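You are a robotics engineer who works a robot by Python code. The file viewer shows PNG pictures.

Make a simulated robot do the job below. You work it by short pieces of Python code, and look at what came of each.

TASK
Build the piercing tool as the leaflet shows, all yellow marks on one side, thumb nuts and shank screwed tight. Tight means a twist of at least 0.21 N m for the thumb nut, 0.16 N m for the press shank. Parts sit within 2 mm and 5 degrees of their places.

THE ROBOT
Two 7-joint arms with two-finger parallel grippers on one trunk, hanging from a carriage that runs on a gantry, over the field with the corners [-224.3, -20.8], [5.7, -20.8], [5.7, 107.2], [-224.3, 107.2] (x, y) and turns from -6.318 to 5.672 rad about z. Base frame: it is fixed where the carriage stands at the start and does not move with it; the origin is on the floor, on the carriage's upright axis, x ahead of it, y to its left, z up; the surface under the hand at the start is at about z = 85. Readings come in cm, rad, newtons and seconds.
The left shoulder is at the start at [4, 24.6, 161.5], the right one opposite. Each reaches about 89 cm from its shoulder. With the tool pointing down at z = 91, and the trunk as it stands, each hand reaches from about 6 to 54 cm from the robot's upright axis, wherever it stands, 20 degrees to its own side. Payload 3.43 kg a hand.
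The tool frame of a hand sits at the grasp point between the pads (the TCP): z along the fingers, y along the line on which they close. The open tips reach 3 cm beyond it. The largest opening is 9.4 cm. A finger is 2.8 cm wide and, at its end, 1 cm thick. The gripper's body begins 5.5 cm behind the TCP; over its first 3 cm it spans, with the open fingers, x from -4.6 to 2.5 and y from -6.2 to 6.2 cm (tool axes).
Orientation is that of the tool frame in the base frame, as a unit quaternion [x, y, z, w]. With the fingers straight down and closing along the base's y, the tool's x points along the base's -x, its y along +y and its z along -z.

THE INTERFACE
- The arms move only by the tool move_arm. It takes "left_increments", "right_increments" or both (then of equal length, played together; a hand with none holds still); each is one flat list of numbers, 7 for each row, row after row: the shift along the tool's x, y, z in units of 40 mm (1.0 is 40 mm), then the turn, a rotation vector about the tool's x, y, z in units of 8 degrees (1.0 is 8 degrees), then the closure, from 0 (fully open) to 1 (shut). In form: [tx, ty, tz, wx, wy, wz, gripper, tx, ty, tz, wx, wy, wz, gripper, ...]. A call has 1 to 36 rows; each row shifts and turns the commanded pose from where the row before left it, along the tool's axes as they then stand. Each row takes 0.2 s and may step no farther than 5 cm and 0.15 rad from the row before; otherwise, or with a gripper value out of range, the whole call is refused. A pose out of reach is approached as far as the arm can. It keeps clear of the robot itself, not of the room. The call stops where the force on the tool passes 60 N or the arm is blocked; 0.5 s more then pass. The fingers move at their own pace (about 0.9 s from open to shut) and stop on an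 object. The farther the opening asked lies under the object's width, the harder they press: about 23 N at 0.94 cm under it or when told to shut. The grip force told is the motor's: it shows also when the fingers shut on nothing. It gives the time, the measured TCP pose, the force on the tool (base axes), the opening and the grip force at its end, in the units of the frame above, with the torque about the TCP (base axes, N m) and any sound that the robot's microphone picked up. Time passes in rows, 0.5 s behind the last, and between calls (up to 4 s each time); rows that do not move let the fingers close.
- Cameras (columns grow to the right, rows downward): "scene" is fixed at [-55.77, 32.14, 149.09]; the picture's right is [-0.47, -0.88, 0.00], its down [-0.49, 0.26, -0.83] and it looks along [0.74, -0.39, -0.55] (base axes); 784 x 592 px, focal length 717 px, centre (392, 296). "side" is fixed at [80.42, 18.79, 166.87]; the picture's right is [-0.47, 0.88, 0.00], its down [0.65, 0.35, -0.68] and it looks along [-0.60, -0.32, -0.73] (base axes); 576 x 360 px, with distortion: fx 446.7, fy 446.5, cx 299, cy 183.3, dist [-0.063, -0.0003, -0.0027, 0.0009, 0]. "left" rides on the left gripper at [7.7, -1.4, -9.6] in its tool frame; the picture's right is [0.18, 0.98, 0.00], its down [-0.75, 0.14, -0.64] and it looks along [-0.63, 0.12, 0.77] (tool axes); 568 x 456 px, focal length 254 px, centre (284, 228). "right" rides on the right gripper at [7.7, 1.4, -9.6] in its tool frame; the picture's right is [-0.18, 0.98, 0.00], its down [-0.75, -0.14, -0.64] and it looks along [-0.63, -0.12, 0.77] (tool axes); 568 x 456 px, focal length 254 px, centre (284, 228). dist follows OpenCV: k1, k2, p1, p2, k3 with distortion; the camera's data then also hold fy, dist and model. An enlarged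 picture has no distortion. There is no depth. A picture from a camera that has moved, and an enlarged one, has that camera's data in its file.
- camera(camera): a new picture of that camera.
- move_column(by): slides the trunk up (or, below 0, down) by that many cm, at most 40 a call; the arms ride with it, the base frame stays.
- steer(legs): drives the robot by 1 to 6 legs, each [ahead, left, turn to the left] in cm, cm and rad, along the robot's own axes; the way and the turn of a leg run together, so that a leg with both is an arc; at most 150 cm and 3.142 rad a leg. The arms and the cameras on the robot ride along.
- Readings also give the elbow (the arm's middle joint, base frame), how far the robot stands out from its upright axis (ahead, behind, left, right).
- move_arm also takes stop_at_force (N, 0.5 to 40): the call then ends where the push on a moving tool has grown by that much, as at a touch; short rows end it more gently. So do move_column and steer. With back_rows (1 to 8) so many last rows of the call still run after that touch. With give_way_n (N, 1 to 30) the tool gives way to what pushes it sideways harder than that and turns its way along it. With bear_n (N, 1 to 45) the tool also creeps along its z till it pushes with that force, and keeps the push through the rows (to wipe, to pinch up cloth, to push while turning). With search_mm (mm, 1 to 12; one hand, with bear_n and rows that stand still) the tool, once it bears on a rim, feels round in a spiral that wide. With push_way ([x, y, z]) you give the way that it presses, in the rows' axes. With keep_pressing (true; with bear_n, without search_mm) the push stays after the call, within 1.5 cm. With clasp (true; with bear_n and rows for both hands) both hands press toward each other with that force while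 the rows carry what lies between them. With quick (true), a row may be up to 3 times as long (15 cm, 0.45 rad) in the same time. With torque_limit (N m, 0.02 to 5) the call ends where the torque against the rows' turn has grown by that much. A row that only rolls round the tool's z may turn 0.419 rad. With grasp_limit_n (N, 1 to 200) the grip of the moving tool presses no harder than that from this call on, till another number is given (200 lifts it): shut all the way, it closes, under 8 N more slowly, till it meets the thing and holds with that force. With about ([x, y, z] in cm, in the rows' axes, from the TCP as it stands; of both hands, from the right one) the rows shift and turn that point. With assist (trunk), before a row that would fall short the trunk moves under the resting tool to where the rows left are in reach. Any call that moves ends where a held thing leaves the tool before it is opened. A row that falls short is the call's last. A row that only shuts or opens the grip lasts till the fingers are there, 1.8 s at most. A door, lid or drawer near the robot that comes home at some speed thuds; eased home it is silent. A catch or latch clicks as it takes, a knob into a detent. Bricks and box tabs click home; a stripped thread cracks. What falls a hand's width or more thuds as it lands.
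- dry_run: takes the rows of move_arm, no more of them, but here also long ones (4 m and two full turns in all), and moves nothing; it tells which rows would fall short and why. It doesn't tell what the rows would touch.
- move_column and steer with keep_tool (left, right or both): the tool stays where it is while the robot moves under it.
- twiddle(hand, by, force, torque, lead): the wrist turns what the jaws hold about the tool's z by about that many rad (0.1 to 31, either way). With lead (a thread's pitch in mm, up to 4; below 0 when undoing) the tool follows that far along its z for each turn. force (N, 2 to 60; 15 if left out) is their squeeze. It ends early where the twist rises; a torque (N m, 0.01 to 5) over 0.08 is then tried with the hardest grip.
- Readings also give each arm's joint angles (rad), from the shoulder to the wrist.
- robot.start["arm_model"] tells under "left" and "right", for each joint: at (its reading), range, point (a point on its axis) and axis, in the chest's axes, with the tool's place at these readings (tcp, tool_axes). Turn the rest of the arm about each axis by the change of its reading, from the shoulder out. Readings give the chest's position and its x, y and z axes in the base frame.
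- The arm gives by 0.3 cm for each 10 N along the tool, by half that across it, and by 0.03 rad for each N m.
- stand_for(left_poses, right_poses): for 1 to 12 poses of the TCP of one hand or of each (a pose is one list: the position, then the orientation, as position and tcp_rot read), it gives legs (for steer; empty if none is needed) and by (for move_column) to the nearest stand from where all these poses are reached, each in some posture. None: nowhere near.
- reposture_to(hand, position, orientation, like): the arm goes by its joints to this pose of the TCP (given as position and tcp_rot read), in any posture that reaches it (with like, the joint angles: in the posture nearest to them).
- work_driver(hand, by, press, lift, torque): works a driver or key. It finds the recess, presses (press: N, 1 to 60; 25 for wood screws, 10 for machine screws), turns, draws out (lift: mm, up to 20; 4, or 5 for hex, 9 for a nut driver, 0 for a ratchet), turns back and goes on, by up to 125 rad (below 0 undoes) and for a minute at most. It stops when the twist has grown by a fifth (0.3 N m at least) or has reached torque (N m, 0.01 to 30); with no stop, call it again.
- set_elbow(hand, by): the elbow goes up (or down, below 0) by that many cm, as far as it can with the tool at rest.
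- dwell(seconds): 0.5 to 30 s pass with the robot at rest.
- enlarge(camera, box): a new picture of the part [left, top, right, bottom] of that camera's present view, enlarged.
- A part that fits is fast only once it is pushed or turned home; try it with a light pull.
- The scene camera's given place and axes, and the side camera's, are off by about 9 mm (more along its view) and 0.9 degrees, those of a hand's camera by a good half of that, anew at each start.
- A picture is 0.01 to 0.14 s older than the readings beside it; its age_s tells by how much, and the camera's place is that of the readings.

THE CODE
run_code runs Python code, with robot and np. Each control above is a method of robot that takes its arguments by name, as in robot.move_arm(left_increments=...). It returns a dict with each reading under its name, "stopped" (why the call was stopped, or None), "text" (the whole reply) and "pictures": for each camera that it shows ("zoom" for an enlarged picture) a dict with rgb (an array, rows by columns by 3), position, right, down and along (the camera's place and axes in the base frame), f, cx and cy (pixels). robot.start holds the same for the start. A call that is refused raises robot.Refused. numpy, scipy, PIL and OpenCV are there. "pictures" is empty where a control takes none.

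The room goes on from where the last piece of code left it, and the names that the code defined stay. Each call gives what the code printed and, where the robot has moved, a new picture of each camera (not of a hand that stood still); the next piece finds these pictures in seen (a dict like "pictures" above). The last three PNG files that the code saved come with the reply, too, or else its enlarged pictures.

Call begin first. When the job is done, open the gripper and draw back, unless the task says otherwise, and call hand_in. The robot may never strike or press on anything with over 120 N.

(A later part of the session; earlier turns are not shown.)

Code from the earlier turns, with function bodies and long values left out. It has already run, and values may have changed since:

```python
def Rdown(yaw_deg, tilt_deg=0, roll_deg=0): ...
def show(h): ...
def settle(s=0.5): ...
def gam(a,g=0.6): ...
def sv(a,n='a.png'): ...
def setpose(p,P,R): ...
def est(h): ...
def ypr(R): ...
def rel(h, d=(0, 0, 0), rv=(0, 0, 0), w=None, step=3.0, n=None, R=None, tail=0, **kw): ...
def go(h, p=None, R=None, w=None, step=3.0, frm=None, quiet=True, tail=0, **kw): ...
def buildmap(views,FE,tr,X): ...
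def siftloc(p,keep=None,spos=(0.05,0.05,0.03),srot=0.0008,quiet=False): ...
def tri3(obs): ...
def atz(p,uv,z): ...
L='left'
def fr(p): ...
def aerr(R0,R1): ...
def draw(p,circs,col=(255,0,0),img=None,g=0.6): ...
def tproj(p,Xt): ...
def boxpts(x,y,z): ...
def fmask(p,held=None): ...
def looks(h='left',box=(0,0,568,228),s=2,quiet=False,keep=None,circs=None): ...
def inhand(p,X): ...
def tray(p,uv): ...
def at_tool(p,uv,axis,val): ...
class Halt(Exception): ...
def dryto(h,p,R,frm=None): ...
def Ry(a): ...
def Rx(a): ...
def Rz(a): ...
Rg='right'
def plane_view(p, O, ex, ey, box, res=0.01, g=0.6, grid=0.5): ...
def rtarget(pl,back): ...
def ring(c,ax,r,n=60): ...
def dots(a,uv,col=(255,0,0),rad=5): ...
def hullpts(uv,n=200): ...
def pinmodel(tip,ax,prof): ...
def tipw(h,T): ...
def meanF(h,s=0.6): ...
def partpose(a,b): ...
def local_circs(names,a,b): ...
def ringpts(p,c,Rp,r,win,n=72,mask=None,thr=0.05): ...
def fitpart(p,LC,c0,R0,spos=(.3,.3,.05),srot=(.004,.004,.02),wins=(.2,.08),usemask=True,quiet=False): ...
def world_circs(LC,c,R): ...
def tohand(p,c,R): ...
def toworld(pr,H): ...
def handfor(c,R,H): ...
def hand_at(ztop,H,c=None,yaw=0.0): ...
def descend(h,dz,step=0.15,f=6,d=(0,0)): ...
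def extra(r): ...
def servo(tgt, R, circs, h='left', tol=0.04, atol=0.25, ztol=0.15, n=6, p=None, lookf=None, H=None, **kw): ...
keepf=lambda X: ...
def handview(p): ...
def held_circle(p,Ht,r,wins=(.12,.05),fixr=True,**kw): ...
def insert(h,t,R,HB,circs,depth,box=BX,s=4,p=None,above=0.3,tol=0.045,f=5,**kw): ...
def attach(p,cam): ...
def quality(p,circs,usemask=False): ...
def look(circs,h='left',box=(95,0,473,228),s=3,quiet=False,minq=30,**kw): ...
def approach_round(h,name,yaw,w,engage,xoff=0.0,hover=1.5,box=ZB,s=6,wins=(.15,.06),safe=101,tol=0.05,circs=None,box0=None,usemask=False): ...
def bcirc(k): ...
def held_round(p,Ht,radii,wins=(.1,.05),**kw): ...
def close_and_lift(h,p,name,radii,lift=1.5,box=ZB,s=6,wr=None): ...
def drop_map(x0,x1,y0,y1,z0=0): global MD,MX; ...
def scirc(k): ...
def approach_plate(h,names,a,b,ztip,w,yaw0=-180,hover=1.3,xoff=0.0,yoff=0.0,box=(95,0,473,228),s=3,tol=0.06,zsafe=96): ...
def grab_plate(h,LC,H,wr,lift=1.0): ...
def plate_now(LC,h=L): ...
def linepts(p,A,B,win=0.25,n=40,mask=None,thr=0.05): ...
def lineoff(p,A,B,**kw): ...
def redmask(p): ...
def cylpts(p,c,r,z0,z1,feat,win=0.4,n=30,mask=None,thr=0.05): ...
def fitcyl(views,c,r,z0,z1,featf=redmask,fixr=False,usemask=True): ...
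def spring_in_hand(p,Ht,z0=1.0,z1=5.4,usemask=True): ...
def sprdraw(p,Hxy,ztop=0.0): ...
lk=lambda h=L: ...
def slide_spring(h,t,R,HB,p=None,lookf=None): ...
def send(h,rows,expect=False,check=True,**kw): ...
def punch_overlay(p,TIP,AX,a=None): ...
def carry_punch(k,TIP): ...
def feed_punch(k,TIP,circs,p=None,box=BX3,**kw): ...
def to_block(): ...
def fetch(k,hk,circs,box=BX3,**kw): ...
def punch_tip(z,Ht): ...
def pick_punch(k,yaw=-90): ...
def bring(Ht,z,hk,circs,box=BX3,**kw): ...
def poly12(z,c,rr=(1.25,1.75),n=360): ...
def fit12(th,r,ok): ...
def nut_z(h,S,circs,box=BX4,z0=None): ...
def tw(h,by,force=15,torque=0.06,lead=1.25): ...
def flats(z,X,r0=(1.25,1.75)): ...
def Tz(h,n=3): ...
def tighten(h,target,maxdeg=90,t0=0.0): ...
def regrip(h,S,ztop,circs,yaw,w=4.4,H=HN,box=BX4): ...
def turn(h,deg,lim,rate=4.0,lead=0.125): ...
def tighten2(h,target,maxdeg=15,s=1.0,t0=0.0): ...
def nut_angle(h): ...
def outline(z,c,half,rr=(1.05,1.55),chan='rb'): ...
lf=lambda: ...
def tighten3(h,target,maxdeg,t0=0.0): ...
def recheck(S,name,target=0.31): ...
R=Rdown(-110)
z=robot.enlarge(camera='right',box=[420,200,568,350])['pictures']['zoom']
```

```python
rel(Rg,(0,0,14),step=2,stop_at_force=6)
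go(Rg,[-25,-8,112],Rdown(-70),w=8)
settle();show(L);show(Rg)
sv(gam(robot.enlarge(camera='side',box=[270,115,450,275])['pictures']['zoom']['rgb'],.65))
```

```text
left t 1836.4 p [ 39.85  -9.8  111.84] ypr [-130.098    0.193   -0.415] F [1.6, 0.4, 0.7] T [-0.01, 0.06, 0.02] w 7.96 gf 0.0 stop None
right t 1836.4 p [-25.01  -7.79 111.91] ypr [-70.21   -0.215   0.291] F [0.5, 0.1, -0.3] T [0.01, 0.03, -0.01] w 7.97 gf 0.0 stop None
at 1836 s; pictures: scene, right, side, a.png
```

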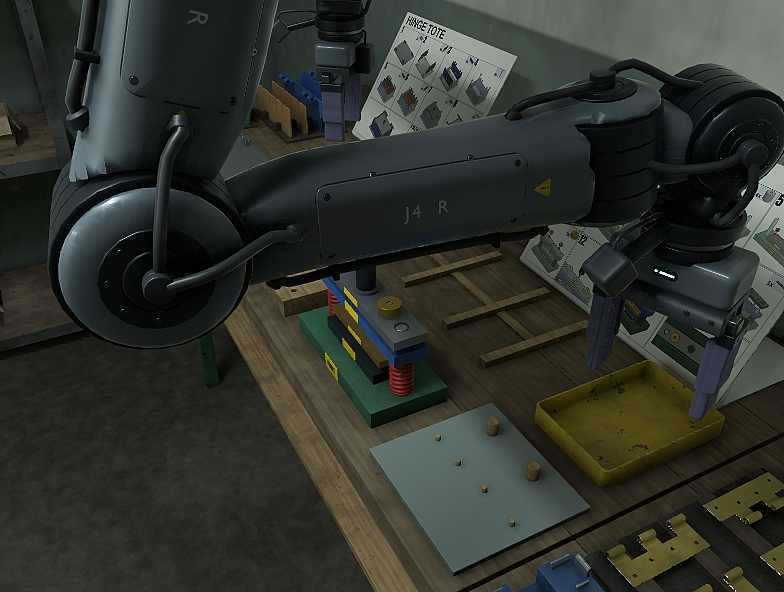

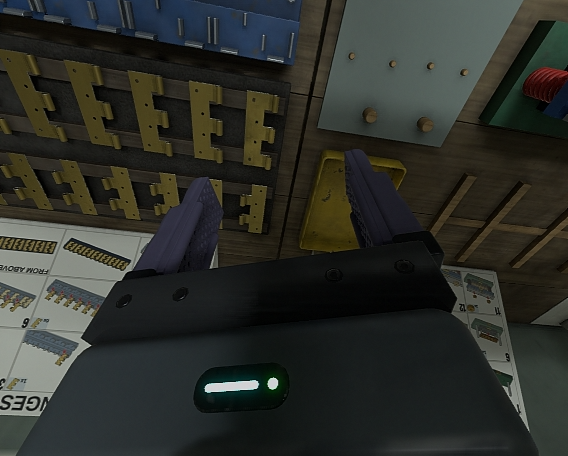

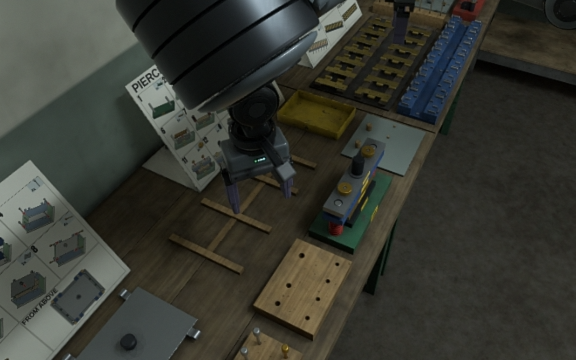

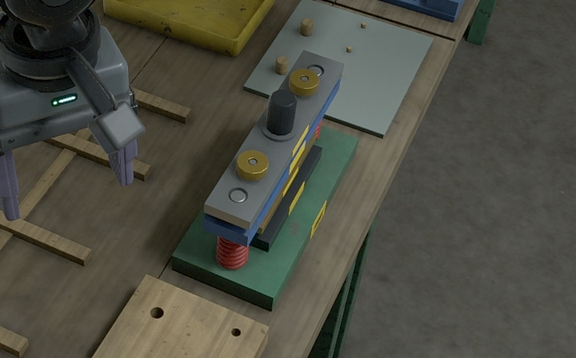

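Request:
hand_in()

```text
Handed in.
```

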